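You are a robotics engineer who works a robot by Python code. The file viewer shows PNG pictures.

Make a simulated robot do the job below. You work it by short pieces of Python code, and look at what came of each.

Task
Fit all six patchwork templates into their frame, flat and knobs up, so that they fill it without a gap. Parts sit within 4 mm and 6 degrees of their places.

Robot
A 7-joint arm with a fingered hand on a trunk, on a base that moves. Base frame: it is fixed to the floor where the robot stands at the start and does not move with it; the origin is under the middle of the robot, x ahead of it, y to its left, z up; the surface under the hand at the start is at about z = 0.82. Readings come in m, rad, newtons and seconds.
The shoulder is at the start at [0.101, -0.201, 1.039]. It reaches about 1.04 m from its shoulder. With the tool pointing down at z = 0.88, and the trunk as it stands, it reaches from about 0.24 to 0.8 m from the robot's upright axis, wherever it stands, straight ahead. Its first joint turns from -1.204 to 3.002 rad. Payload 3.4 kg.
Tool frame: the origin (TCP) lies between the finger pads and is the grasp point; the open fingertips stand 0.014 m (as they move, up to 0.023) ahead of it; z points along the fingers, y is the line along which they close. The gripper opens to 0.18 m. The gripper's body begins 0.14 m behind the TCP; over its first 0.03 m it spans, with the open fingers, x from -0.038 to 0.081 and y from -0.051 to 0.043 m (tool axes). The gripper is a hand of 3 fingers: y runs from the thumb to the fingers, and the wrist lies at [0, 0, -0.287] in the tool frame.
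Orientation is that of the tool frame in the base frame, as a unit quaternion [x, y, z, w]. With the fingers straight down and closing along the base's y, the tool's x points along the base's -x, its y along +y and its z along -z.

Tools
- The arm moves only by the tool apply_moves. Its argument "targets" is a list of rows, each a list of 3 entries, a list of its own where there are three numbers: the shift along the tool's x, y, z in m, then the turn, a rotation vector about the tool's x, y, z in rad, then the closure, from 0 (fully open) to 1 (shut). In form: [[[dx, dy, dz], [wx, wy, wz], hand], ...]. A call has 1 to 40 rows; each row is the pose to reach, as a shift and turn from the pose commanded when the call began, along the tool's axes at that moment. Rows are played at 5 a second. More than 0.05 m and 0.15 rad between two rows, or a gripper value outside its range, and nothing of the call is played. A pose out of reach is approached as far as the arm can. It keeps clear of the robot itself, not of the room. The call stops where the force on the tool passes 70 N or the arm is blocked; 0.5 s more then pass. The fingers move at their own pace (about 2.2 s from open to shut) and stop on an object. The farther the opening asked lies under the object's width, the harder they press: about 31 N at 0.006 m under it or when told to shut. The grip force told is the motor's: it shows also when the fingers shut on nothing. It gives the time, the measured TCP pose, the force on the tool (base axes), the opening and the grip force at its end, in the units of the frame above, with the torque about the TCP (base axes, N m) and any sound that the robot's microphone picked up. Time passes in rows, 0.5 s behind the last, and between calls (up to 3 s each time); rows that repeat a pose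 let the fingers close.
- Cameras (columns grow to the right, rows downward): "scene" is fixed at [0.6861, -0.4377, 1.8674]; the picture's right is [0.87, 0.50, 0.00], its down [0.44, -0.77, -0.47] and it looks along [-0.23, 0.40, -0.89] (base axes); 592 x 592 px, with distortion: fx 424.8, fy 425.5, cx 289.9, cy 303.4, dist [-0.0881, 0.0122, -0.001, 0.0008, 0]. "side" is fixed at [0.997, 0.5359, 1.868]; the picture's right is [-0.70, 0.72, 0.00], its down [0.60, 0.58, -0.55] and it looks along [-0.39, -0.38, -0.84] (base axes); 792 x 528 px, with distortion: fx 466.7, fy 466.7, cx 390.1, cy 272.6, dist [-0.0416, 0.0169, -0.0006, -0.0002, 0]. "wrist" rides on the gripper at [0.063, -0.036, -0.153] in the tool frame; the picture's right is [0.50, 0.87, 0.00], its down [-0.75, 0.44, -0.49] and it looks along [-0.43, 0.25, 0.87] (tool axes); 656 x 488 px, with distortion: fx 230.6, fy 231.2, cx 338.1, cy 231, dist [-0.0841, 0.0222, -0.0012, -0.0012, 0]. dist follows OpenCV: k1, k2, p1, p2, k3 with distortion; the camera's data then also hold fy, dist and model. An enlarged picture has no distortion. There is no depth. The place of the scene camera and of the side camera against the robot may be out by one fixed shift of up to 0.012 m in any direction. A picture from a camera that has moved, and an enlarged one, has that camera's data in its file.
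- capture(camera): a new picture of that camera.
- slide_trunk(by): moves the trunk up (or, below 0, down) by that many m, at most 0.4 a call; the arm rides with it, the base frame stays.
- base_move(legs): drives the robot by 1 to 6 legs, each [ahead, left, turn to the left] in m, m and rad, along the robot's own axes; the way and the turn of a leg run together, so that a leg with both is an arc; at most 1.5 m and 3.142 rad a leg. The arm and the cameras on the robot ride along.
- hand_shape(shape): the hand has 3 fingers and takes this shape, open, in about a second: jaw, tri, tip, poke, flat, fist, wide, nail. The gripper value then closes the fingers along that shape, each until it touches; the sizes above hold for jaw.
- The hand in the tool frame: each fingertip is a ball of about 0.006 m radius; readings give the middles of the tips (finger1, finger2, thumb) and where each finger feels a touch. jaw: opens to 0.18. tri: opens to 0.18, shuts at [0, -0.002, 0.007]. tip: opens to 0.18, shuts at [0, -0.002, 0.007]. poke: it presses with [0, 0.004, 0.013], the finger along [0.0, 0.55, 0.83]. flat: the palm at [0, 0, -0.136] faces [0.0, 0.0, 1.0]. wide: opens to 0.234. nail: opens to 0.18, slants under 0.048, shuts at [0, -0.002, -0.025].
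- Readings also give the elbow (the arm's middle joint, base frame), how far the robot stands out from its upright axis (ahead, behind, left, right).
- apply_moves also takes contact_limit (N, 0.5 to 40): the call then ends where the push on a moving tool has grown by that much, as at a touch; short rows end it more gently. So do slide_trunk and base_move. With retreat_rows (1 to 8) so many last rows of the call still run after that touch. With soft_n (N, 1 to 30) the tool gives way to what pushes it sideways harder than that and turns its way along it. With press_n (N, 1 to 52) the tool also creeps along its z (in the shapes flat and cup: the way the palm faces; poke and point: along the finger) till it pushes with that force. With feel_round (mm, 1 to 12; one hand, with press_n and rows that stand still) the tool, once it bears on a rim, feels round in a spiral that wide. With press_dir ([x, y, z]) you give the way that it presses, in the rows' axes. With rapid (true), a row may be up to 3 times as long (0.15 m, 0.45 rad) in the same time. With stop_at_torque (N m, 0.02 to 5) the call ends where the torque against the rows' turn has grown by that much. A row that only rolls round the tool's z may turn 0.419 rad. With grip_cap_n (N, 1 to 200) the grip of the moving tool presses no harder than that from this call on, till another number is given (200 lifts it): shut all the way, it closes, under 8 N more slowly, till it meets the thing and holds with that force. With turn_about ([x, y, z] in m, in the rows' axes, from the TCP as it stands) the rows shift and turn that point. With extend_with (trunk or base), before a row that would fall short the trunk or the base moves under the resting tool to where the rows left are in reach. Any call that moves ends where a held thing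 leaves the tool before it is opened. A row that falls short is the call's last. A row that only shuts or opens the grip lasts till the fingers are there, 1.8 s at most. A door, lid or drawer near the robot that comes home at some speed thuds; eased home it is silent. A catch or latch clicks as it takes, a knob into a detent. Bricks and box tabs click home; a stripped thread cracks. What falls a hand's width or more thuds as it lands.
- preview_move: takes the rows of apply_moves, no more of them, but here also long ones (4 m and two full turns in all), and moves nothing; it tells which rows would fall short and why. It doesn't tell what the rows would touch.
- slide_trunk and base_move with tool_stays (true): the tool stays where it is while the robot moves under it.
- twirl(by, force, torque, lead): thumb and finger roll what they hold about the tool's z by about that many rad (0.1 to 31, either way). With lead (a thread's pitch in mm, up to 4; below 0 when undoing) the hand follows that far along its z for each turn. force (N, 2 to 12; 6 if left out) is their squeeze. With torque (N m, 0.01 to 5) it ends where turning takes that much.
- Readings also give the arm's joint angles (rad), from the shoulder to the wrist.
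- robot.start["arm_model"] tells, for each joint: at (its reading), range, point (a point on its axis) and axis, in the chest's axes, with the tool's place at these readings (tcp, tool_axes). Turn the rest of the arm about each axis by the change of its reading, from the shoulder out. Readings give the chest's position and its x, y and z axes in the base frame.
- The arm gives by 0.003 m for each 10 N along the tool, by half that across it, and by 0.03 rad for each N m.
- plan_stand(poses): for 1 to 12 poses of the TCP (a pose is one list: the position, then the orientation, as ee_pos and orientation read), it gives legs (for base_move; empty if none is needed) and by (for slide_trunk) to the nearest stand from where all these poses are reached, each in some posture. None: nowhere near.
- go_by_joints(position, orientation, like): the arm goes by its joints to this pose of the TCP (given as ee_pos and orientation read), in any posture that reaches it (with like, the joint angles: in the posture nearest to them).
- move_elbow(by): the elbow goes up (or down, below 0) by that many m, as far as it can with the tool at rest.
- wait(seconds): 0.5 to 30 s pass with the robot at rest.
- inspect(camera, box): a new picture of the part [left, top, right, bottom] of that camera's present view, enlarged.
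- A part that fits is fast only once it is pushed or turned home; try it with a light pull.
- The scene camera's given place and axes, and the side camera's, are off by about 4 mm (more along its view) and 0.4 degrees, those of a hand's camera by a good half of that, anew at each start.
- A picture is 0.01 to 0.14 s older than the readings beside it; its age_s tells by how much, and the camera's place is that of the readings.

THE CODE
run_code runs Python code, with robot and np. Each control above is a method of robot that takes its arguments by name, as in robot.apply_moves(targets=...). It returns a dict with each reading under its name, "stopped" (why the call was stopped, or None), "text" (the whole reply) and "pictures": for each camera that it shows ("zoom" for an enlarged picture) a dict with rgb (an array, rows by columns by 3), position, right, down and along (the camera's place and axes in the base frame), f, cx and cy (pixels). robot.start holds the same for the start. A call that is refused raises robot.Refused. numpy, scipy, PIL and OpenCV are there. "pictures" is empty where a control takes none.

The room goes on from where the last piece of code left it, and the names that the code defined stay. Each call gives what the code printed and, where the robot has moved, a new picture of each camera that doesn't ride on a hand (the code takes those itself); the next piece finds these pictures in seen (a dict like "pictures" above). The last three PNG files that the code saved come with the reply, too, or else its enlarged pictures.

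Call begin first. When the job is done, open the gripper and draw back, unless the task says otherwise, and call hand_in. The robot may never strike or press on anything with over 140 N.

Request:
begin()

```text
The code runs in /workdir/runs/start0.
time: 0.0
ee_pos: [0.3971, -0.1993, 1.106]
orientation: [0.0, 1.0, 0.001, 0.0]
contact_force: [0.4, -0.1, -0.4]
ft_torque: [0.01, 0.0, 0.0]
gripper_width: 0.18
finger_force: 0.2
shape: jaw
fingertips: [[0.0832, 0.0478, 0.0067], [-0.0838, 0.048, 0.0071], [0.001, -0.0957, 0.0076]]
joint angles: [0.37, 2.566, 0.361, 1.897, -0.496, 1.567, 2.044]
elbow: [0.1002, -0.3997, 1.3674]
trunk travel left (down, up): [-0.15, 0.392]
robot x, y, heading: [-0.0006, -0.0001, -0.002]
stands out: [0.489, 0.256, 0.239, 0.489]
chest position: [0.0852, -0.0036, 1.0435]
chest axes: [[0.9613, 0.0011, -0.2754], [0.0, 1.0, 0.0041], [0.2754, -0.0039, 0.9613]]
at 0 s; pictures: scene, side
```

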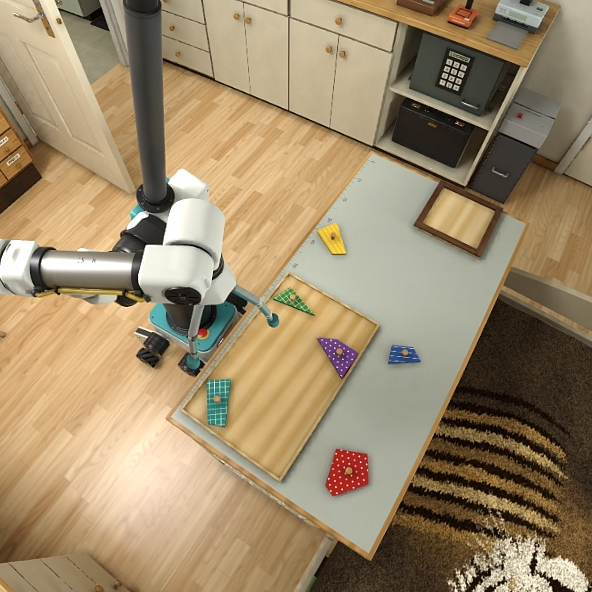

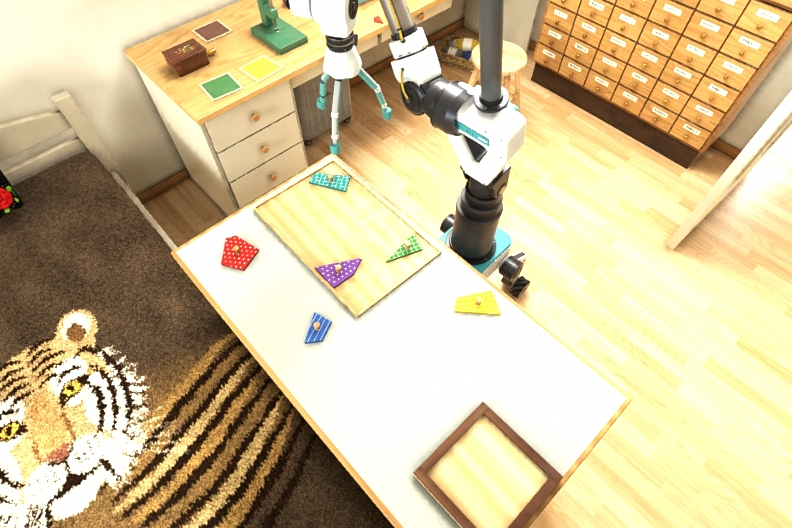

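```python
import cv2, json, time
from PIL import Image
print({k:v for k,v in robot.start.items() if k not in ('pictures','text')})
for c,p in robot.start['pictures'].items():
    print(c,{k:(v if k!='rgb' else v.shape) for k,v in p.items()})
r=robot.inspect(camera='scene',box=[395,160,525,280]); print(r['text'])
z=r['pictures']['zoom']; print({k:(v if k!='rgb' else v.shape) for k,v in z.items()})
r=robot.inspect(camera='scene',box=[170,200,440,510])
r=robot.inspect(camera='side',box=[200,150,580,528])
```

```text
{'stopped': None, 'time': 0.0, 'ee_pos': [0.3971, -0.1993, 1.106], 'orientation': [0.0, 1.0, 0.001, 0.0], 'contact_force': [0.4, -0.1, -0.4], 'ft_torque': [0.01, 0.0, 0.0], 'gripper_width': 0.18, 'finger_force': 0.2, 'shape': 'jaw', 'fingertips': [[0.0832, 0.0478, 0.0067], [-0.0838, 0.048, 0.0071], [0.001, -0.0957, 0.0076]], 'joint angles': [0.37, 2.566, 0.361, 1.897, -0.496, 1.567, 2.044], 'elbow': [0.1002, -0.3997, 1.3674], 'trunk travel left (down, up)': [-0.15, 0.392], 'robot x, y, heading': [-0.0006, -0.0001, -0.002], 'stands out': [0.489, 0.256, 0.239, 0.489], 'chest position': [0.0852, -0.0036, 1.0435], 'chest axes': [[0.9613, 0.0011, -0.2754], [0.0, 1.0, 0.0041], [0.2754, -0.0039, 0.9613]], 'arm_model': {'at': [0.36949, 2.56651, 0.36163, 1.89717, -0.4962, 1.56696, 2.04378], 'range': [[-1.15192, 2.96706], [-0.40143, 2.56563], [-2.56563, 2.56563], [0.03491, 2.51327], [-2.86234, 2.86234], [-2.00713, 2.00713], [-3.00197, 3.00197]], 'point': [[0.0165, -0.1218, 0.0004], [0.0164, -0.1967, 0.0007], [-0.0189, -0.2591, 0.0912], [-0.0756, -0.3951, 0.3189], [0.0208, -0.3567, 0.3754], [0.1989, -0.1876, 0.4246], [0.2141, -0.188, 0.3717]], 'axis': [[-0.0011, -1.0, 0.0039], [-0.9314, -0.0004, -0.364], [-0.3061, -0.5405, 0.7837], [-0.5139, 0.7867, 0.342], [0.8572, 0.4557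, 0.2399], [-0.4362, 0.8901, -0.1318], [0.2769, -0.0066, -0.9609]], 'slides': [False, False, False, False, False, False, False], 'tcp': [0.2784, -0.1895, 0.1486], 'tool_axes': [[-0.9609, -0.0002, -0.2769], [0.0017, 1.0, -0.0064], [0.2769, -0.0066, -0.9609]]}}
scene {'position': array([ 0.6861, -0.4377,  1.8674]), 'right': array([0.8682, 0.4962, 0.    ]), 'down': array([ 0.4392, -0.7684, -0.4655]), 'along': array([-0.231 ,  0.4041, -0.8851]), 'f': 424.8, 'cx': 289.9, 'cy': 303.4, 'fy': 425.5, 'dist': array([-0.0881,  0.0122, -0.001 ,  0.0008,  0.    ]), 'model': 'radial', 'age_s': 0.071, 'rgb': (592, 592, 3)}
wrist {'position': array([ 0.3354, -0.2359,  1.2597]), 'right': array([-0.4995,  0.8662,  0.0035]), 'down': array([0.7553, 0.4336, 0.4914]), 'along': array([ 0.4241,  0.2481, -0.8709]), 'f': 230.6, 'cx': 338.1, 'cy': 231.0, 'fy': 231.2, 'dist': array([-0.0841,  0.0222, -0.0012, -0.0012,  0.    ]), 'model': 'radial', 'age_s': 0.024, 'rgb': (488, 656, 3)}
side {'position': array([0.997 , 0.5359, 1.868 ]), 'right': array([-0.6975,  0.7166,  0.    ]), 'down': array([ 0.6008,  0.5848, -0.545 ]), 'along': array([-0.3906, -0.3802, -0.8384]), 'f': 466.7, 'cx': 390.1, 'cy': 272.6, 'fy': 466.7, 'dist': array([-0.0416,  0.0169, -0.0006, -0.0002,  0.    ]), 'model': 'radial', 'age_s': 0.086, 'rgb': (528, 792, 3)}
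4.29 times; it has an f, cx and cy of its own
{'position': array([ 0.6861, -0.4377,  1.8674]), 'right': array([0.8682, 0.4962, 0.    ]), 'down': array([ 0.4392, -0.7684, -0.4655]), 'along': array([-0.231 ,  0.4041, -0.8851]), 'f': 1822.8, 'cx': -453.3, 'cy': 664.2, 'age_s': 0.071, 'rgb': (592, 592, 3)}
at 0 s; pictures: 002_zoom.png, 003_zoom.png, 004_zoom.png
```

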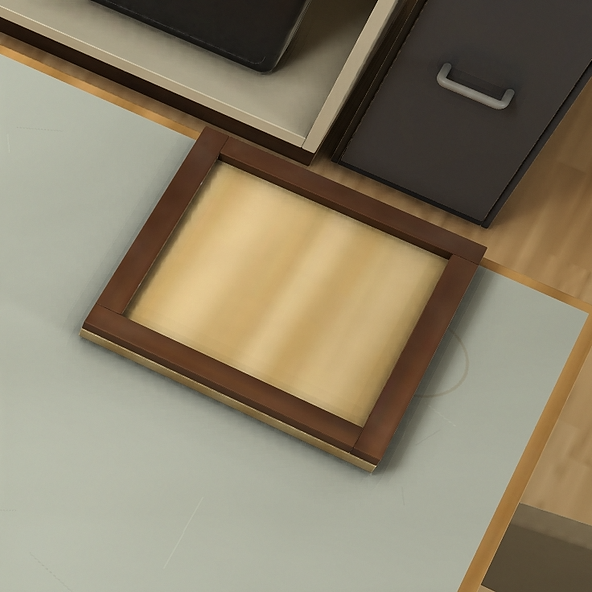

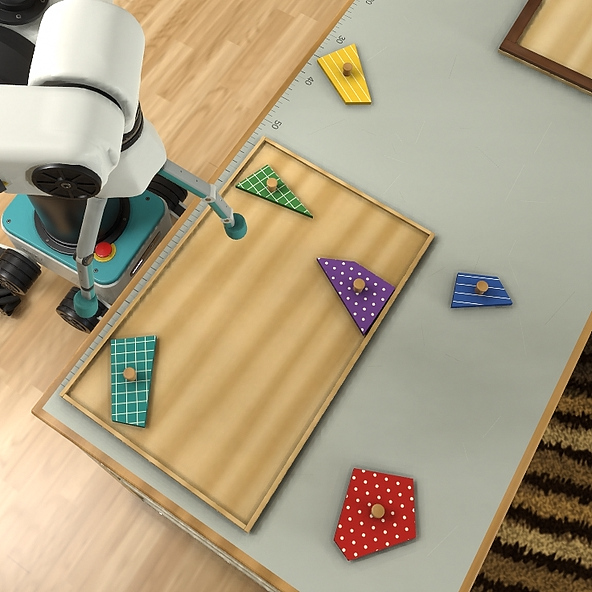

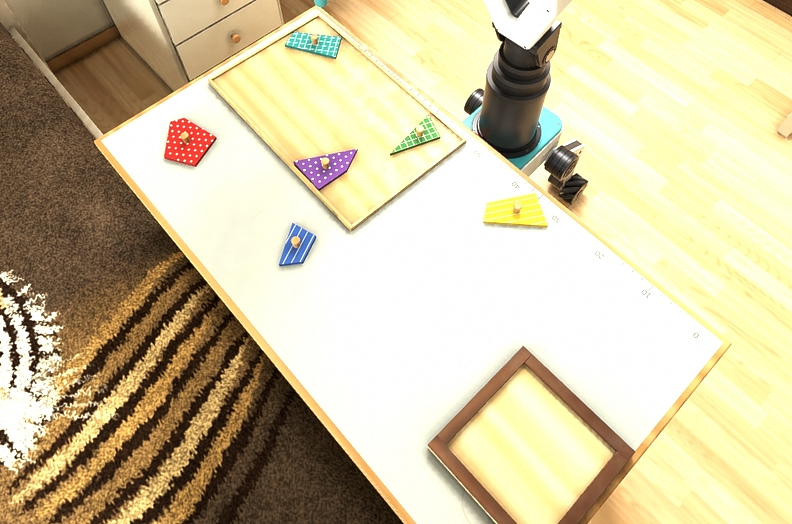

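```python
from scipy.spatial.transform import Rotation as Rot
import pickle
def ray(p,uv):
    uv=np.atleast_2d(np.array(uv,float))
    fx=p['f']; fy=p.get('fy',fx)
    if p.get('dist') is not None and np.any(p['dist']):
        K=np.array([[fx,0,p['cx']],[0,fy,p['cy']],[0,0,1]])
        n=cv2.undistortPointsIter(uv.reshape(-1,1,2),K,np.array(p['dist'],float),None,None,(cv2.TERM_CRITERIA_COUNT|cv2.TERM_CRITERIA_EPS,50,1e-10)).reshape(-1,2)
    else:
        n=np.c_[(uv[:,0]-p['cx'])/fx,(uv[:,1]-p['cy'])/fy]
    d=n[:,:1]*p['right']+n[:,1:]*p['down']+p['along']
    return d/np.linalg.norm(d,axis=1,keepdims=True)
def onz(p,uv,z):
    d=ray(p,uv); t=(z-p['position'][2])/d[:,2]
    return p['position']+d*t[:,None]
def proj(p,X):
    X=np.atleast_2d(np.array(X,float))-p['position']
    x=X@p['right']; y=X@p['down']; z=X@p['along']
    x=x/z;y=y/z
    fx=p['f']; fy=p.get('fy',fx)
    if p.get('dist') is not None:
        k1,k2,p1,p2,k3=p['dist']; r2=x*x+y*y
        k=1+k1*r2+k2*r2*r2+k3*r2**3
        x,y=x*k+2*p1*x*y+p2*(r2+2*x*x), y*k+p1*(r2+2*y*y)+2*p2*x*y
    return np.c_[fx*x+p['cx'],fy*y+p['cy']]
def tri(obs):
    A=np.zeros((3,3));b=np.zeros(3)
    for p,uv in obs:
        d=ray(p,uv)[0]; M=np.eye(3)-np.outer(d,d); A+=M;b+=M@p['position']
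    X=np.linalg.solve(A,b)
    return X,[np.linalg.norm(np.cross(X-p['position'],ray(p,uv)[0])) for p,uv in obs]
def save(a,name): Image.fromarray(np.ascontiguousarray(a)).save(name)
sc=robot.start['pictures']['scene']; sd=robot.start['pictures']['side']
px={'yellow':(332,238),'green':(293,298),'purple':(339,353),'blue':(404,353),'teal':(217,399),'red':(348,471)}
Z={}
for n,uv in px.items():
    X=onz(sc,uv,0.84)[0]; print(n,X.round(3))
    for c,p,h in(('scene',sc,45),('side',sd,35)):
        u,v=proj(p,X)[0]
        w=h if c=='scene' else h*1.5
        Z[n,c]=robot.inspect(camera=c,box=[int(u-w),int(v-h),int(u+w),int(v+h)])['pictures']['zoom']
for c in('scene','side'):
    ims=[Z[n,c]['rgb'] for n in px]
    print(ims[0].shape)
    if c=='side': ims=[i[:,132:660] for i in ims]
    save(np.vstack([np.hstack(ims[:3]),np.hstack(ims[3:])]),c+'_m.png')
save(robot.start['pictures']['wrist']['rgb'],'w.png')
print(onz(sc,[(440,182),(502,207),(481,256),(414,226)],0.83))
print(onz(sc,[(372,152),(526,222),(371,558),(166,417)],0.82))
```

```text
yellow [0.418 0.284 0.84 ]
green [0.417 0.05  0.84 ]
purple [ 0.6   -0.031  0.84 ]
blue [0.747 0.052 0.84 ]
teal [ 0.394 -0.288  0.84 ]
red [ 0.749 -0.279  0.84 ]
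(592, 592, 3)
(524, 792, 3)
[[0.62187186 0.67602019 0.83      ]
 [0.83507055 0.67910806 0.83      ]
 [0.83174079 0.45753859 0.83      ]
 [0.61396576 0.45932671 0.83      ]]
[[ 0.36577676  0.69870637  0.82      ]
 [ 0.92296788  0.66998992  0.82      ]
 [ 0.8765452  -0.41554167  0.82      ]
 [ 0.30387239 -0.38721993  0.82      ]]
at 0 s; pictures: scene_m.png, side_m.png, w.png
```

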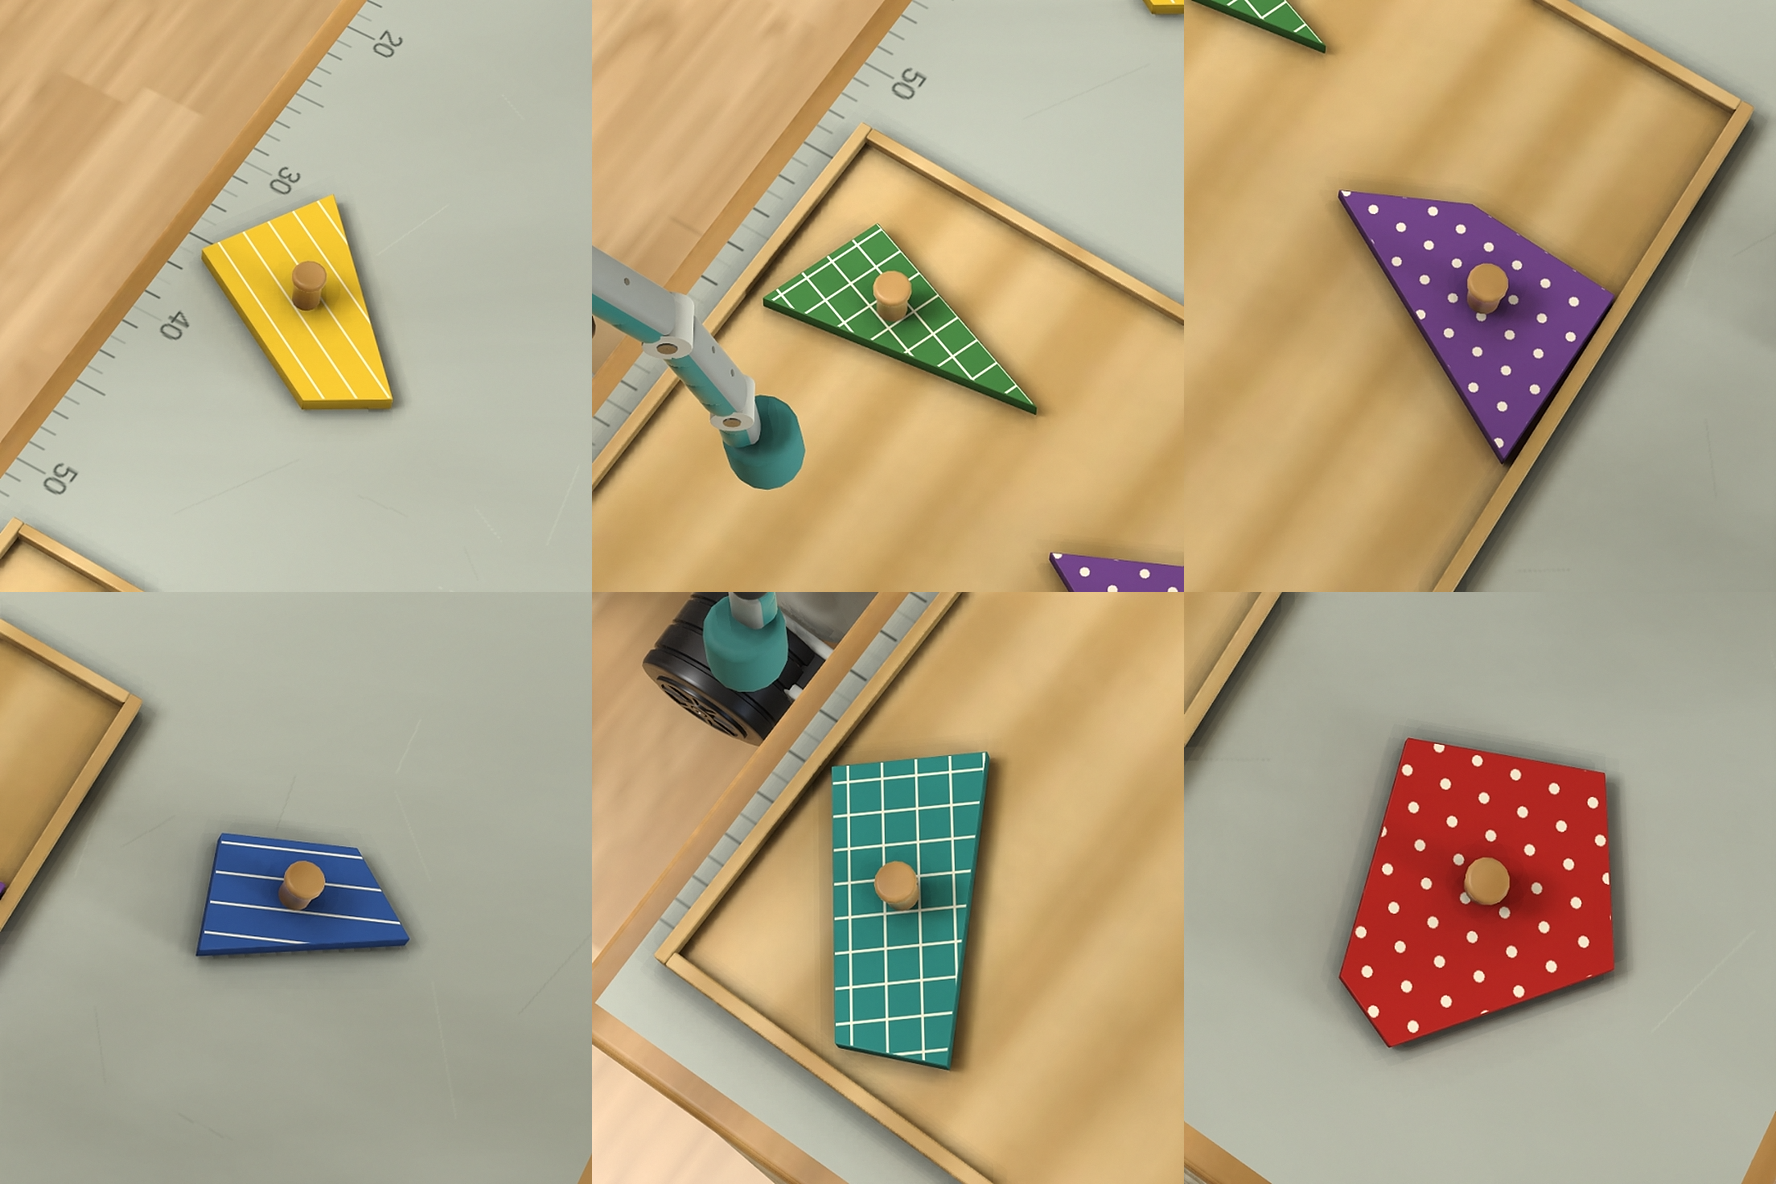

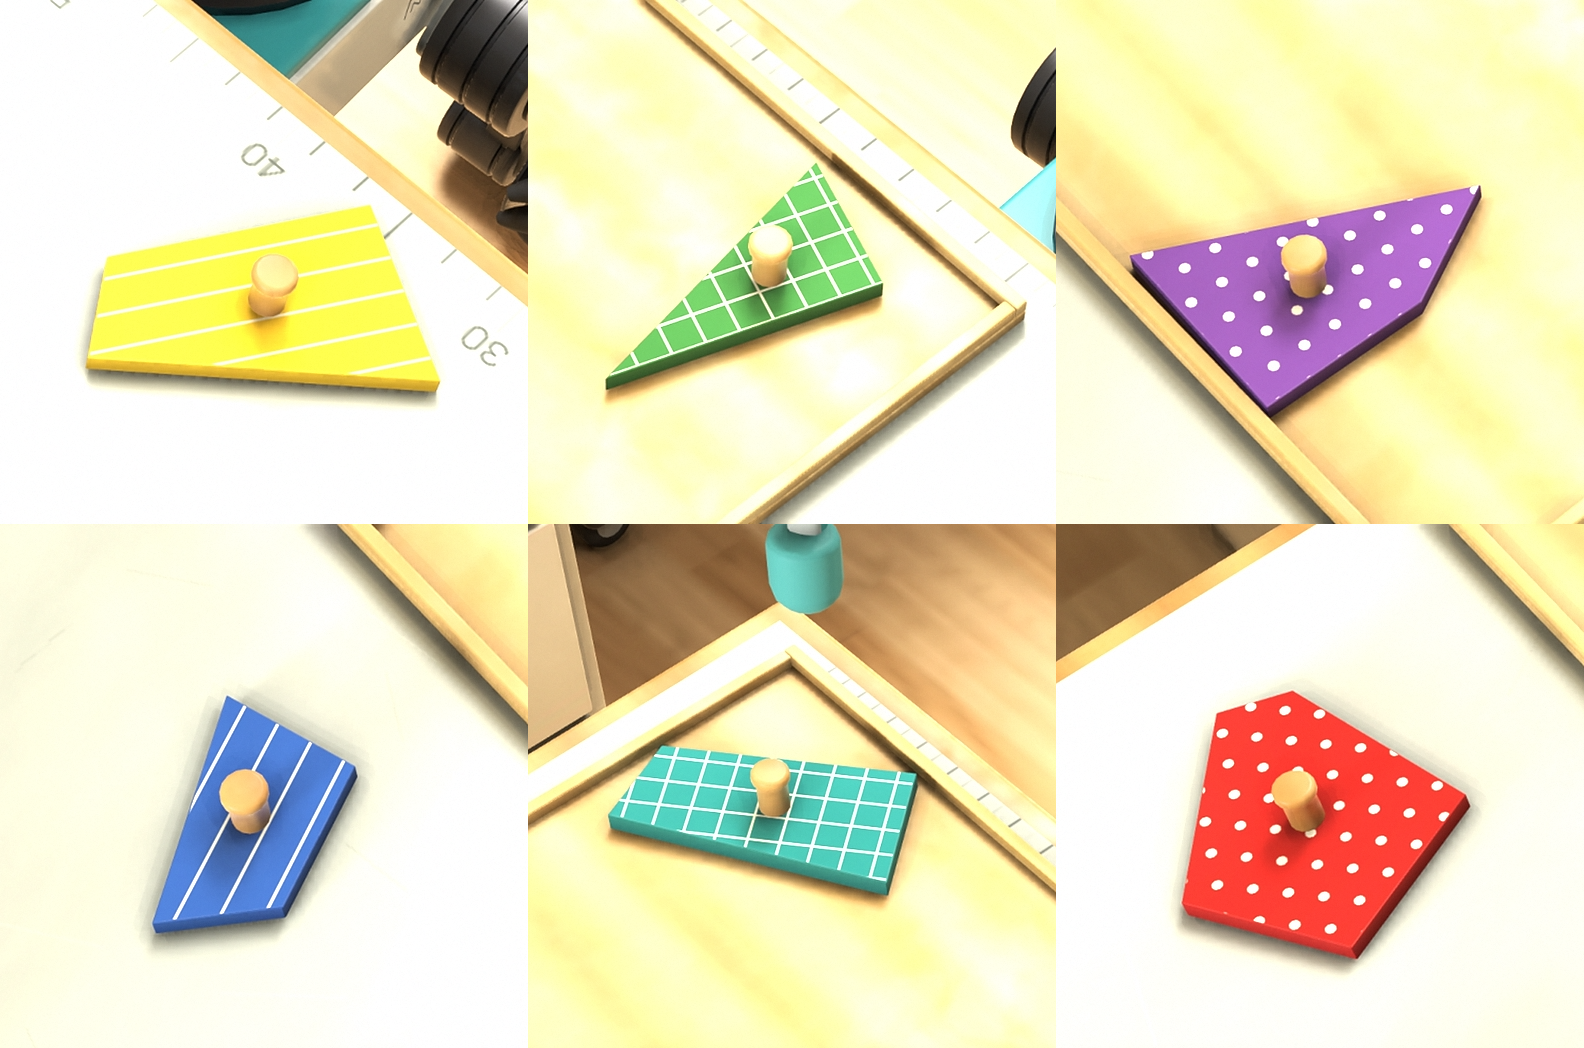

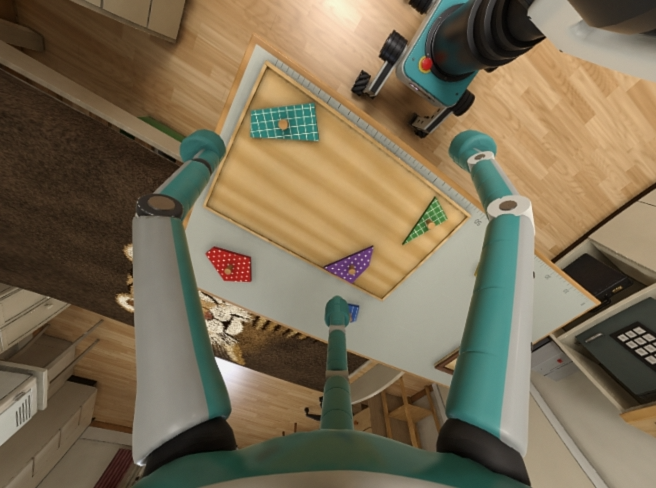

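```python
S={'yellow':[(202,249),(333,195),(392,399),(302,401),(310,275)],
'green':[(764,297),(878,224),(1036,407),(891,287)],
'purple':[(1340,190),(1473,204),(1613,295),(1503,455),(1488,282)],
'blue':[(221,833),(358,848),(409,938),(197,949),(304,879)],
'teal':[(832,767),(987,752),(949,1064),(835,1043),(896,882)],
'red':[(1409,738),(1605,773),(1614,968),(1391,1046),(1340,976),(1487,879)]}
D={'yellow':[(371,205),(439,381),(88,358),(107,257),(274,272)],
'green':[(816,163),(882,284),(606,380),(770,241)],
'purple':[(1480,185),(1422,303),(1268,405),(1131,256),(1304,250)],
'blue':[(356,766),(283,907),(153,922),(227,696),(243,789)],
'teal':[(916,773),(887,880),(610,815),(661,745),(770,772)],
'red':[(1468,795),(1355,948),(1183,903),(1217,713),(1293,690),(1294,786)]}
D['blue']=[(356,766),(283,907),(153,922),(227,696),(243,789)]
P0={}
for i,n in enumerate(px):
    s=np.array(S[n],float)-[592*(i%3),592*(i//3)]
    d=np.array(D[n],float)-[528*(i%3)-132,524*(i//3)]
    S[n]=s;D[n]=d
    print(n)
    for a,b in zip(s,d):
        X,e=tri([(Z[n,'scene'],a),(Z[n,'side'],b)])
        print('  ',X.round(4),np.round(e,4))
Z['frame','side']=robot.inspect(camera='side',box=[392,398,586,528])['pictures']['zoom']
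Z['frame','scene']=robot.inspect(camera='scene',box=[405,165,510,270])['pictures']['zoom']
```

```text
yellow
   [0.3647 0.2932 0.8283] [0.0027 0.0027]
   [0.4034 0.3519 0.8278] [0.0029 0.0029]
   [0.4792 0.2616 0.8281] [0.0032 0.0032]
   [0.4442 0.2407 0.8277] [0.0031 0.0031]
   [0.4205 0.2906 0.8482] [0.0028 0.0028]
green
   [0.3717 0.0229 0.8362] [0.003 0.003]
   [0.3955 0.0778 0.8355] [0.003 0.003]
   [0.4953 0.035  0.8344] [0.0034 0.0034]
   [0.4207 0.0446 0.855 ] [0.0031 0.0031]
purple
   [ 0.5314 -0.0197  0.8356] [0.0032 0.0032]
   [0.5807 0.0019 0.8347] [0.0032 0.0032]
   [ 0.6467 -0.0055  0.8348] [0.0035 0.0035]
   [ 0.6388 -0.0863  0.8354] [0.0041 0.0041]
   [ 0.6026 -0.0332  0.8551] [0.0031 0.0031]
blue
   [0.7143 0.0621 0.8277] [0.0037 0.0037]
   [0.7656 0.0837 0.8282] [0.0036 0.0036]
   [0.7984 0.0575 0.8282] [0.0039 0.0039]
   [0.7265 0.011  0.8274] [0.0043 0.0043]
   [0.7508 0.0509 0.8472] [0.0039 0.0039]
teal
   [ 0.3479 -0.2633  0.838 ] [0.0029 0.0029]
   [ 0.3967 -0.2283  0.8381] [0.0026 0.0026]
   [ 0.4507 -0.335   0.838 ] [0.0029 0.0029]
   [ 0.4102 -0.3498  0.8384] [0.0033 0.0033]
   [ 0.4004 -0.2911  0.8569] [0.0028 0.0028]
red
   [ 0.7063 -0.2466  0.829 ] [0.0034 0.0034]
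   [ 0.7757 -0.2214  0.8283] [0.0035 0.0035]
   [ 0.8072 -0.2811  0.8292] [0.0041 0.0041]
   [ 0.7487 -0.3439  0.8298] [0.0039 0.0039]
   [ 0.7223 -0.3326  0.8297] [0.0039 0.0039]
   [ 0.7529 -0.2799  0.8489] [0.004 0.004]
at 0 s; pictures: 017_zoom.png, 018_zoom.png
```

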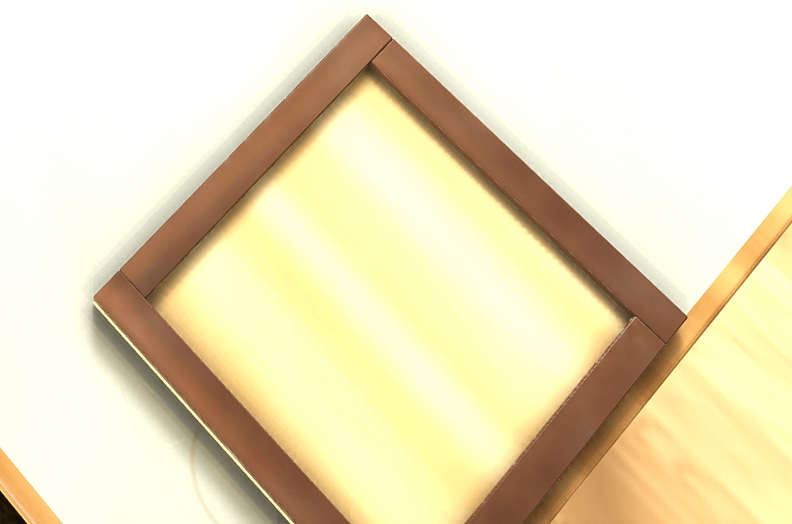

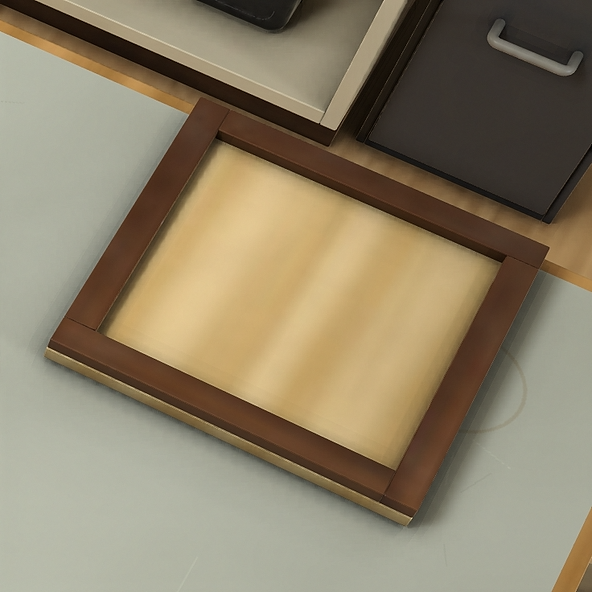

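```python
fs=Z['frame','scene'];fd=Z['frame','side']
for a,b in [((97,331),(371,62)),((217,131),(636,317)),((396,470),(146,296)),((48,342),(366,14)),((202,97),(687,317)),((414,513),(94,296))]:
    print(tri([(fs,a),(fd,b)]))
FI=onz(fs,[(97,331),(396,470),(507,254),(217,131)],0.834);print(FI, np.linalg.norm(FI-np.roll(FI,-1,0),axis=1))
zt={'yellow':.828,'green':.8355,'purple':.8353,'blue':.828,'teal':.838,'red':.829}
def area(P): return 0.5*np.sum(P[:,0]*np.roll(P[:,1],-1)-P[:,1]*np.roll(P[:,0],-1))
def desc(P):
    e=np.roll(P,-1,0)-P; L=np.linalg.norm(e,axis=1); a=np.degrees(np.arctan2(e[:,1],e[:,0]))
    ang=180-((a-np.roll(a,1))%360)
    return L,ang
tot=0
for n in px:
    P=onz(Z[n,'scene'],S[n][:-1],zt[n])[::-1,:2]
    Q=onz(Z[n,'side'],D[n][:-1],zt[n])[::-1,:2]
    P0[n]=(P+Q)/2
    for R_ in (P,Q):
        L,a=desc(R_); print(n,(L*1000).round(1),a.round(1),round(area(R_)*1e6))
    tot+=area(P0[n])
print(tot,tot**.5)
```

```text
(array([0.63546679, 0.47726756, 0.8368073 ]), [np.float64(0.0029782647428588838), np.float64(0.002978264742858578)])
(array([0.64255587, 0.65983006, 0.83300053]), [np.float64(0.0033398033831379295), np.float64(0.003339803383137783)])
(array([0.81527289, 0.46849743, 0.83689935]), [np.float64(0.0035154897754428906), np.float64(0.003515489775442743)])
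(array([0.61425982, 0.45816944, 0.83395093]), [np.float64(0.003406445412281619), np.float64(0.0034064454122815077)])
(array([0.62499676, 0.67863654, 0.8357516 ]), [np.float64(0.0031569284362379414), np.float64(0.00315692843623803)])
(array([0.83358926, 0.44863588, 0.8333782 ]), [np.float64(0.0037897736213236607), np.float64(0.003789773621323978)])
[[0.63256336 0.4814066  0.834     ]
 [0.81236752 0.47253161 0.834     ]
 [0.82045648 0.65416519 0.834     ]
 [0.639549   0.66090235 0.834     ]] [0.18002307 0.18181361 0.18103289 0.17963163]
yellow [ 40.7 117.6  70.2  95.3] [115.   81.4  73.4  90.2] 5714
yellow [ 40.6 118.   70.6  95.8] [116.1  80.7  73.7  89.4] 5744
green [108.6  59.6 124.2] [28.7 90.4 60.9] 3237
green [109.2  60.2 125.5] [28.7 90.9 60.5] 3288
purple [ 80.9  66.2  53.8 125.8] [ 64.1  90.3 150.4  55.2] 5456
purple [ 81.6  66.6  54.2 127.2] [ 63.6  91.2 149.5  55.6] 5561
blue [86.  41.7 55.8 52.4] [ 69.9  71.7 118.2 100.2] 3142
blue [84.9 42.3 55.3 52.7] [ 71.2  71.4 118.8  98.6] 3142
teal [ 43.6 119.5  60.3 106.2] [105.9  82.9  81.2  89.9] 5789
teal [ 43.  119.7  59.7 107.1] [105.1  83.6  81.2  90. ] 5758
red [28.7 85.7 67.  73.6 87.1] [123.5 109.6 109.5  97.6  99.8] 7635
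red [28.7 86.3 68.5 74.2 88.3] [124.1 109.4 109.4  97.4  99.6] 7805
0.031136029172960114 0.17645404266539239
at 0 s; pictures: none, as the robot has not moved
```

```python
last={'r':robot.start}
def upd(r):
    if 'ee_pos' in r: last['r']=r
    return r
def pose():
    r=last['r']; return np.array(r['ee_pos'],float),Rot.from_quat(r['orientation'])
def brief(r):
    print({k:r.get(k) for k in ('stopped','time','ee_pos','orientation','contact_force','gripper_width','finger_force','fingertips')})
r=upd(robot.hand_shape(shape='tri')); print(r['text'])
for c in (0.5,0.8,0.9):
    r=upd(robot.apply_moves(targets=[[[0,0,0],[0,0,0],c]])); print(c,r['gripper_width'],r['fingertips'])
print(r['text']); print(r.keys(), r['pictures'].keys())
w=robot.capture(camera='wrist'); print(w['text']); save(w['pictures']['wrist']['rgb'],'w.png')
u,v=proj(sd,pose()[0]+[0,0,0.05])[0]
z=robot.inspect(camera='side',box=[int(u-90),int(v-60),int(u+90),int(v+60)]); save(z['pictures']['zoom']['rgb'],'z.png')
```

```text
time: 0.9
ee_pos: [0.3972, -0.1995, 1.1057]
orientation: [0.0, 1.0, 0.002, 0.0]
contact_force: [-0.5, -0.4, -0.8]
ft_torque: [-0.01, -0.01, 0.0]
gripper_width: 0.18
finger_force: 0.1
shape: tri
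fingertips: [[0.0832, 0.0478, 0.0067], [-0.0838, 0.048, 0.0071], [0.001, -0.0957, 0.0076]]
joint angles: [0.368, 2.566, 0.361, 1.897, -0.496, 1.567, 2.044]
elbow: [0.1002, -0.3997, 1.3674]
trunk travel left (down, up): [-0.15, 0.392]
robot x, y, heading: [-0.0006, -0.0001, -0.002]
stands out: [0.489, 0.256, 0.239, 0.49]
chest position: [0.0852, -0.0036, 1.0435]
chest axes: [[0.9613, 0.0011, -0.2754], [0.0, 1.0, 0.0041], [0.2754, -0.004, 0.9613]]
0.5 0.0897 [[0.0438, 0.0267, 0.0084], [-0.0432, 0.0258, 0.008], [0.0001, -0.051, 0.007]]
0.8 0.0351 [[0.0198, 0.012, 0.007], [-0.0195, 0.0114, 0.0073], [0.0001, -0.0246, 0.0068]]
0.9 0.0169 [[0.0134, 0.0066, 0.0073], [-0.0129, 0.007, 0.0064], [-0.0001, -0.0154, 0.0065]]
time: 6.7
ee_pos: [0.3969, -0.1971, 1.1086]
orientation: [0.0, 1.0, 0.001, 0.0]
contact_force: [0.1, 0.5, 0.2]
mean force: [0.31, -0.21, -0.04]
ft_torque: [-0.02, -0.03, 0.0]
gripper_width: 0.0169
finger_force: 0.0
shape: tri
fingertips: [[0.0134, 0.0066, 0.0073], [-0.0129, 0.007, 0.0064], [-0.0001, -0.0154, 0.0065]]
joint angles: [0.372, 2.569, 0.363, 1.895, -0.492, 1.569, 2.044]
elbow: [0.0989, -0.3998, 1.3671]
joints allow a turn about the tool's z of: [0.873, -5.585]
trunk travel left (down, up): [-0.15, 0.392]
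robot x, y, heading: [-0.0006, -0.0001, -0.002]
stands out: [0.47, 0.256, 0.239, 0.489]
chest position: [0.0852, -0.0036, 1.0435]
chest axes: [[0.9613, 0.0011, -0.2754], [0.0, 1.0, 0.0041], [0.2754, -0.0039, 0.9613]]
dict_keys(['stopped', 'text', 'time', 'ee_pos', 'orientation', 'contact_force', 'mean force', 'ft_torque', 'gripper_width', 'finger_force', 'shape', 'fingertips', 'joint angles', 'elbow', "joints allow a turn about the tool's z of", 'trunk travel left (down, up)', 'robot x, y, heading', 'stands out', 'chest position', 'chest axes', 'pictures']) dict_keys([])
taken
at 7 s; pictures: scene, side, w.png, z.png
```

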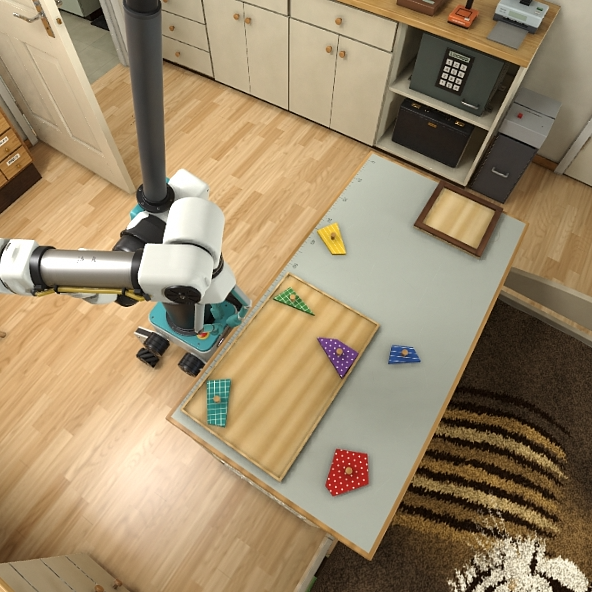

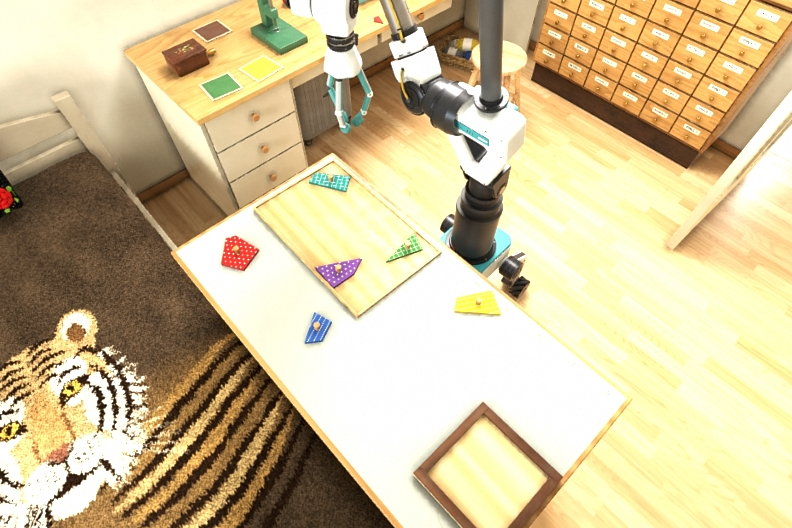

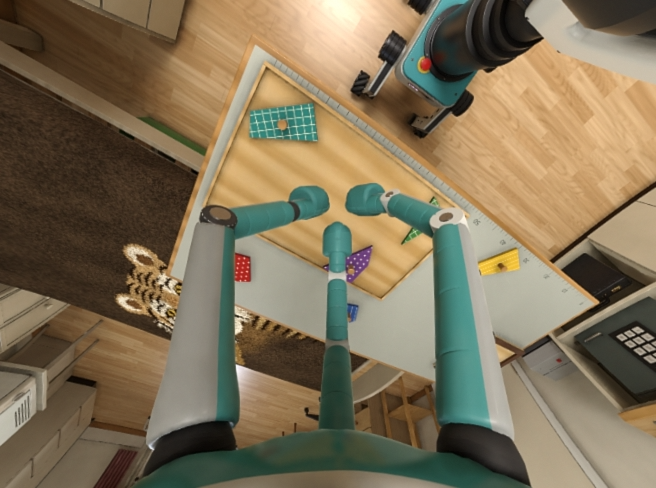

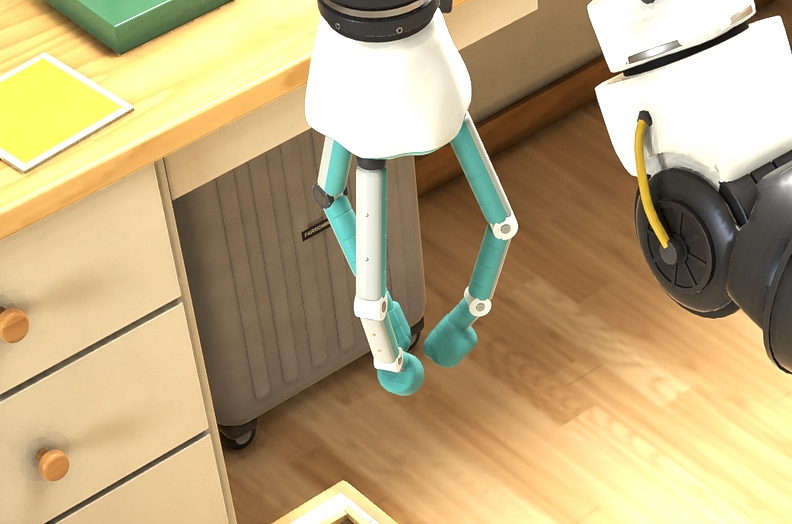

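```python
R0=Rot.from_quat([0,1,0,0])
st={'yaw':0.0,'hand':0.9}
def Ry(yaw): return Rot.from_rotvec([0,0,yaw])*R0
def wrap(a): return (a+np.pi)%(2*np.pi)-np.pi
def curyaw():
    p,R=pose(); M=(R*R0.inv()).as_matrix(); y=np.arctan2(M[1,0]-M[0,1],M[0,0]+M[1,1])
    return st['yaw']+wrap(y-st['yaw'])
def rows_to(pos,yaw,hand,step=0.04,astep=0.13,tail=1,nmin=1,Rt=None,ease=True):
    p,R=pose(); y0=curyaw(); pos=np.array(pos,float)
    tilt0=(R*Ry(y0).inv()).as_rotvec()
    tilt1=np.zeros(3) if Rt is None else np.array(Rt,float)
    n=int(max(nmin,np.ceil(np.linalg.norm(pos-p)/step),np.ceil((abs(yaw-y0)+np.linalg.norm(tilt1-tilt0))/astep)))
    ss=list(np.arange(1,n+1)/n)
    if ease and n>=3: ss=[0.3/n]+[ (0.3+ (n-0.6)*k/n)/n for k in range(1,n+1)]+[1.0]
    rows=[]
    for s in ss+[1.0]*tail:
        Ri=Rot.from_rotvec(tilt0*(1-s)+tilt1*s)*Ry(y0+(yaw-y0)*s)
        rows.append([R.inv().apply((pos-p)*s).tolist(),(R.inv()*Ri).as_rotvec().tolist(),float(hand)])
    return rows
def goto(pos,yaw=None,hand=None,step=0.04,astep=0.13,tail=1,nmin=1,Rt=None,**kw):
    if yaw is None: yaw=curyaw()
    if hand is None: hand=st['hand']
    pos=np.array(pos,float)
    p,R=pose(); y0=curyaw()
    k=int(max(1,np.ceil(abs(yaw-y0)/min(2.6,astep*33)),np.ceil(np.linalg.norm(pos-p)/(step*33))))
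    for i in range(1,k+1):
        yi=y0+(yaw-y0)*i/k
        rows=rows_to(p+(pos-p)*i/k,yi,hand,step,astep,tail if i==k else 0,nmin,Rt)
        r=upd(robot.apply_moves(targets=rows,**kw)); st['hand']=hand
        st['yaw']=yi if not r['stopped'] else st['yaw']
        if r['stopped']:
            print('STOPPED',r['stopped']); break
    e=pose()[0]-pos
    if np.linalg.norm(e)>0.004 and 'contact_limit' not in kw: print('pos err',e.round(4), r['text'][:400])
    return r
def cap(c='wrist'):
    return robot.capture(camera=c)['pictures'][c]
def zoom_on(c,pts,base=None,margin=10):
    b=base if base is not None else cap(c)
    uv=proj(b,pts); H,W=b['rgb'].shape[:2]
    lo=np.maximum(uv.min(0)-margin,0); hi=np.minimum(uv.max(0)+margin,[W,H])
    return robot.inspect(camera=c,box=[int(lo[0]),int(lo[1]),int(np.ceil(hi[0])),int(np.ceil(hi[1]))])['pictures']['zoom']
K0={'yellow':[0.4205,0.2906],'green':[0.4207,0.0446],'purple':[0.6026,-0.0332],'blue':[0.7508,0.0509],'teal':[0.4004,-0.2911],'red':[0.7529,-0.2799]}
def P3(n): return np.c_[P0[n],np.full(len(P0[n]),zt[n])]
r=goto([0.42,-0.28,0.93],0,0); print(r['text'])
w=cap(); save(w['rgb'],'w.png')
z=zoom_on('wrist',P3('teal'),w); save(z['rgb'],'z.png'); print({k:(v if k!='rgb' else v.shape) for k,v in z.items()})
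print(proj(z,P3('teal')))
```

```text
time: 8.6
ee_pos: [0.4175, -0.2796, 0.9288]
orientation: [0.0, 1.0, 0.002, -0.001]
contact_force: [0.8, -0.6, 0.4]
ft_torque: [-0.03, 0.03, -0.01]
gripper_width: 0.1788
finger_force: 0.0
shape: tri
fingertips: [[0.0833, 0.0471, 0.0077], [-0.082, 0.048, 0.0069], [0.0002, -0.0965, 0.0075]]
joint angles: [0.204, 2.187, 0.272, 2.129, -0.956, 1.393, 2.182]
elbow: [0.1497, -0.509, 1.2659]
joints allow a turn about the tool's z of: [1.047, -5.411]
trunk travel left (down, up): [-0.15, 0.392]
robot x, y, heading: [-0.0006, -0.0001, -0.002]
stands out: [0.51, 0.256, 0.239, 0.604]
chest position: [0.0852, -0.0059, 1.0442]
chest axes: [[0.9612, 0.0014, -0.2759], [0.0, 1.0, 0.0051], [0.2759, -0.0049, 0.9612]]
{'position': array([ 0.356 , -0.3174,  1.0831]), 'right': array([-0.5007,  0.8657,  0.0042]), 'down': array([0.7551, 0.4344, 0.491 ]), 'along': array([ 0.4232,  0.249 , -0.8712]), 'f': 1134.6, 'cx': 348.2, 'cy': 619.4, 'age_s': 0.046, 'rgb': (489, 656, 3)}
[[ 70.15447235 155.30493133]
 [ 59.45029642 363.4189075 ]
 [599.22855983 392.17305498]
 [602.6741399   98.50761279]]
at 9 s; pictures: scene, side, w.png, z.png
```

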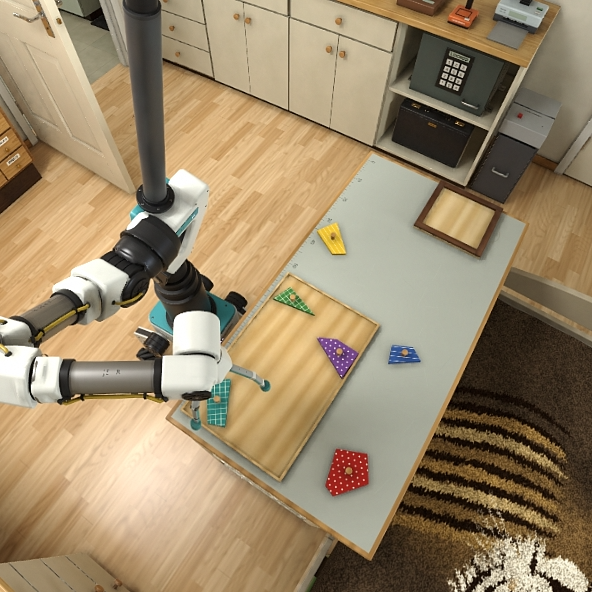

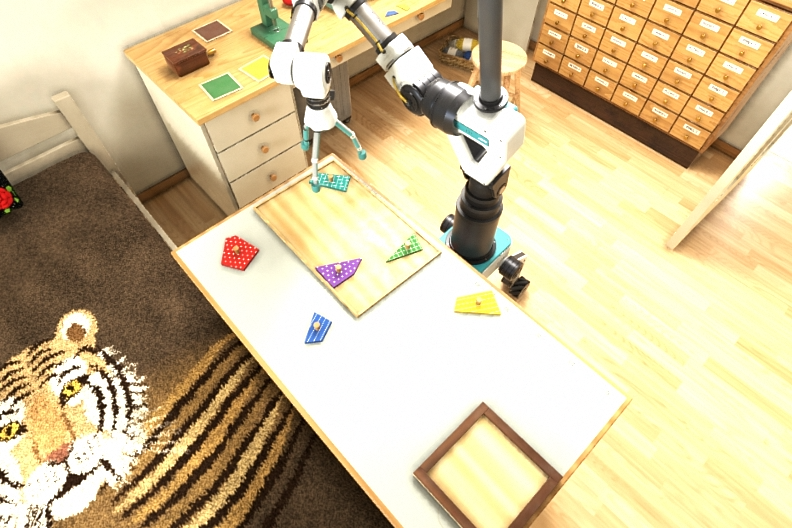

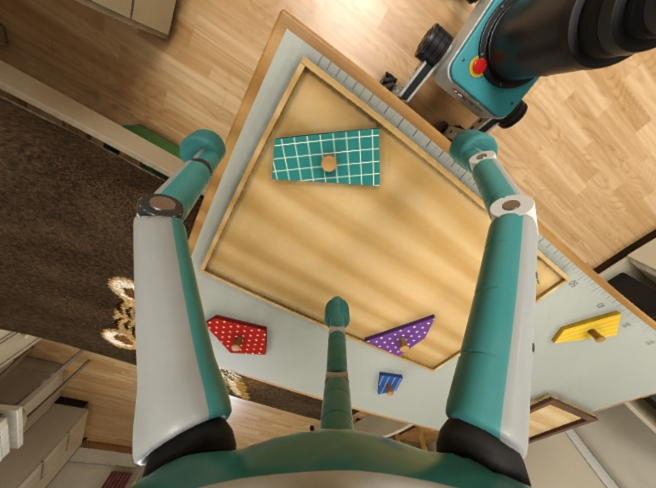

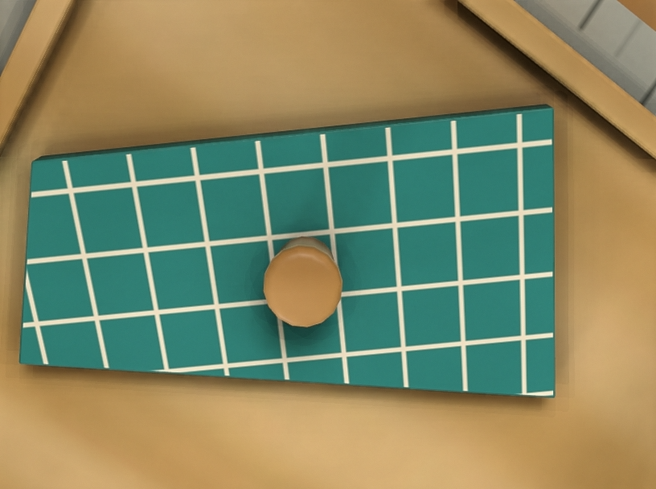

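```python
V=[]  # survey views
def view(n,pts=None,margin=16,tag=None):
    w=cap(); pts=P3(n) if pts is None else pts
    z=zoom_on('wrist',pts,w,margin); r=last['r']
    v=dict(n=n,pic=z,full=w,ee=np.array(r['ee_pos']),q=np.array(r['orientation']),yaw=curyaw(),base=r['robot x, y, heading'],tag=tag); V.append(v); return v
def montage(ims,cols,name,scale=1.0):
    h=max(i.shape[0] for i in ims); w=max(i.shape[1] for i in ims)
    rows=int(np.ceil(len(ims)/cols)); M=np.zeros((rows*h,cols*w,3),np.uint8)
    for k,i in enumerate(ims): M[(k//cols)*h:(k//cols)*h+i.shape[0],(k%cols)*w:(k%cols)*w+i.shape[1]]=i
    if scale!=1: M=cv2.resize(M,None,fx=scale,fy=scale,interpolation=cv2.INTER_AREA)
    save(M,name)
view('teal')
c=np.array([0.405,-0.295])
for yaw,h,off in [(0,0.89,(0,0)),(1.57,0.89,(0,0)),(3.14,0.89,(0,0)),(4.71,0.89,(0,0)),(4.71,0.97,(0,0.02)),(3.14,0.97,(0.0,0.0)),(1.57,0.97,(0.0,0.0)),(1.0,0.93,(0.03,0.05))]:
    t=np.r_[c+off,h]
    r=goto(t,yaw,0,tail=2); print(t,r['ee_pos'],round(curyaw(),4),r['orientation'],r['joint angles'])
    view('teal')
montage([v['pic']['rgb'] for v in V],3,'m.png',0.8)
```

```text
[ 0.405 -0.295  0.89 ] [0.4061, -0.2956, 0.8911] 0.0 [0.0, 1.0, -0.003, 0.001] [0.22, 2.103, 0.197, 2.197, -1.07, 1.367, 2.213]
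[ 0.405 -0.295  0.89 ] [0.4046, -0.2949, 0.8903] 1.568 [-0.706, 0.708, 0.001, -0.002] [0.093, 1.963, 0.401, 2.187, -1.143, 1.51, 0.721]
[ 0.405 -0.295  0.89 ] [0.405, -0.2943, 0.8894] 3.1396 [1.0, -0.001, 0.0, -0.003] [-0.028, 1.894, 0.559, 2.185, -1.185, 1.581, -0.815]
[ 0.405 -0.295  0.89 ] [0.405, -0.2948, 0.8898] 4.7152 [0.706, 0.708, 0.0, 0.003] [-0.105, 1.864, 0.668, 2.189, -1.204, 1.627, -2.367]
[ 0.405 -0.275  0.97 ] [0.4052, -0.2769, 0.9691] 4.7124 [0.707, 0.707, 0.001, -0.002] [-0.073, 1.979, 0.785, 2.089, -1.035, 1.705, -2.36]
[ 0.405 -0.295  0.97 ] [0.4051, -0.2948, 0.9702] 3.1336 [1.0, -0.004, -0.002, 0.001] [0.126, 2.011, 0.55, 2.077, -1.012, 1.669, -0.874]
[ 0.405 -0.295  0.97 ] [0.406, -0.2946, 0.9719] 1.5708 [-0.707, 0.707, -0.003, 0.003] [0.288, 2.131, 0.307, 2.091, -0.942, 1.534, 0.597]
[ 0.435 -0.245  0.93 ] [0.4331, -0.2449, 0.9287] 1.006 [-0.482, 0.876, 0.001, -0.003] [0.131, 2.356, 0.279, 2.117, -0.853, 1.255, 1.164]
at 31 s; pictures: scene, side, m.png
```

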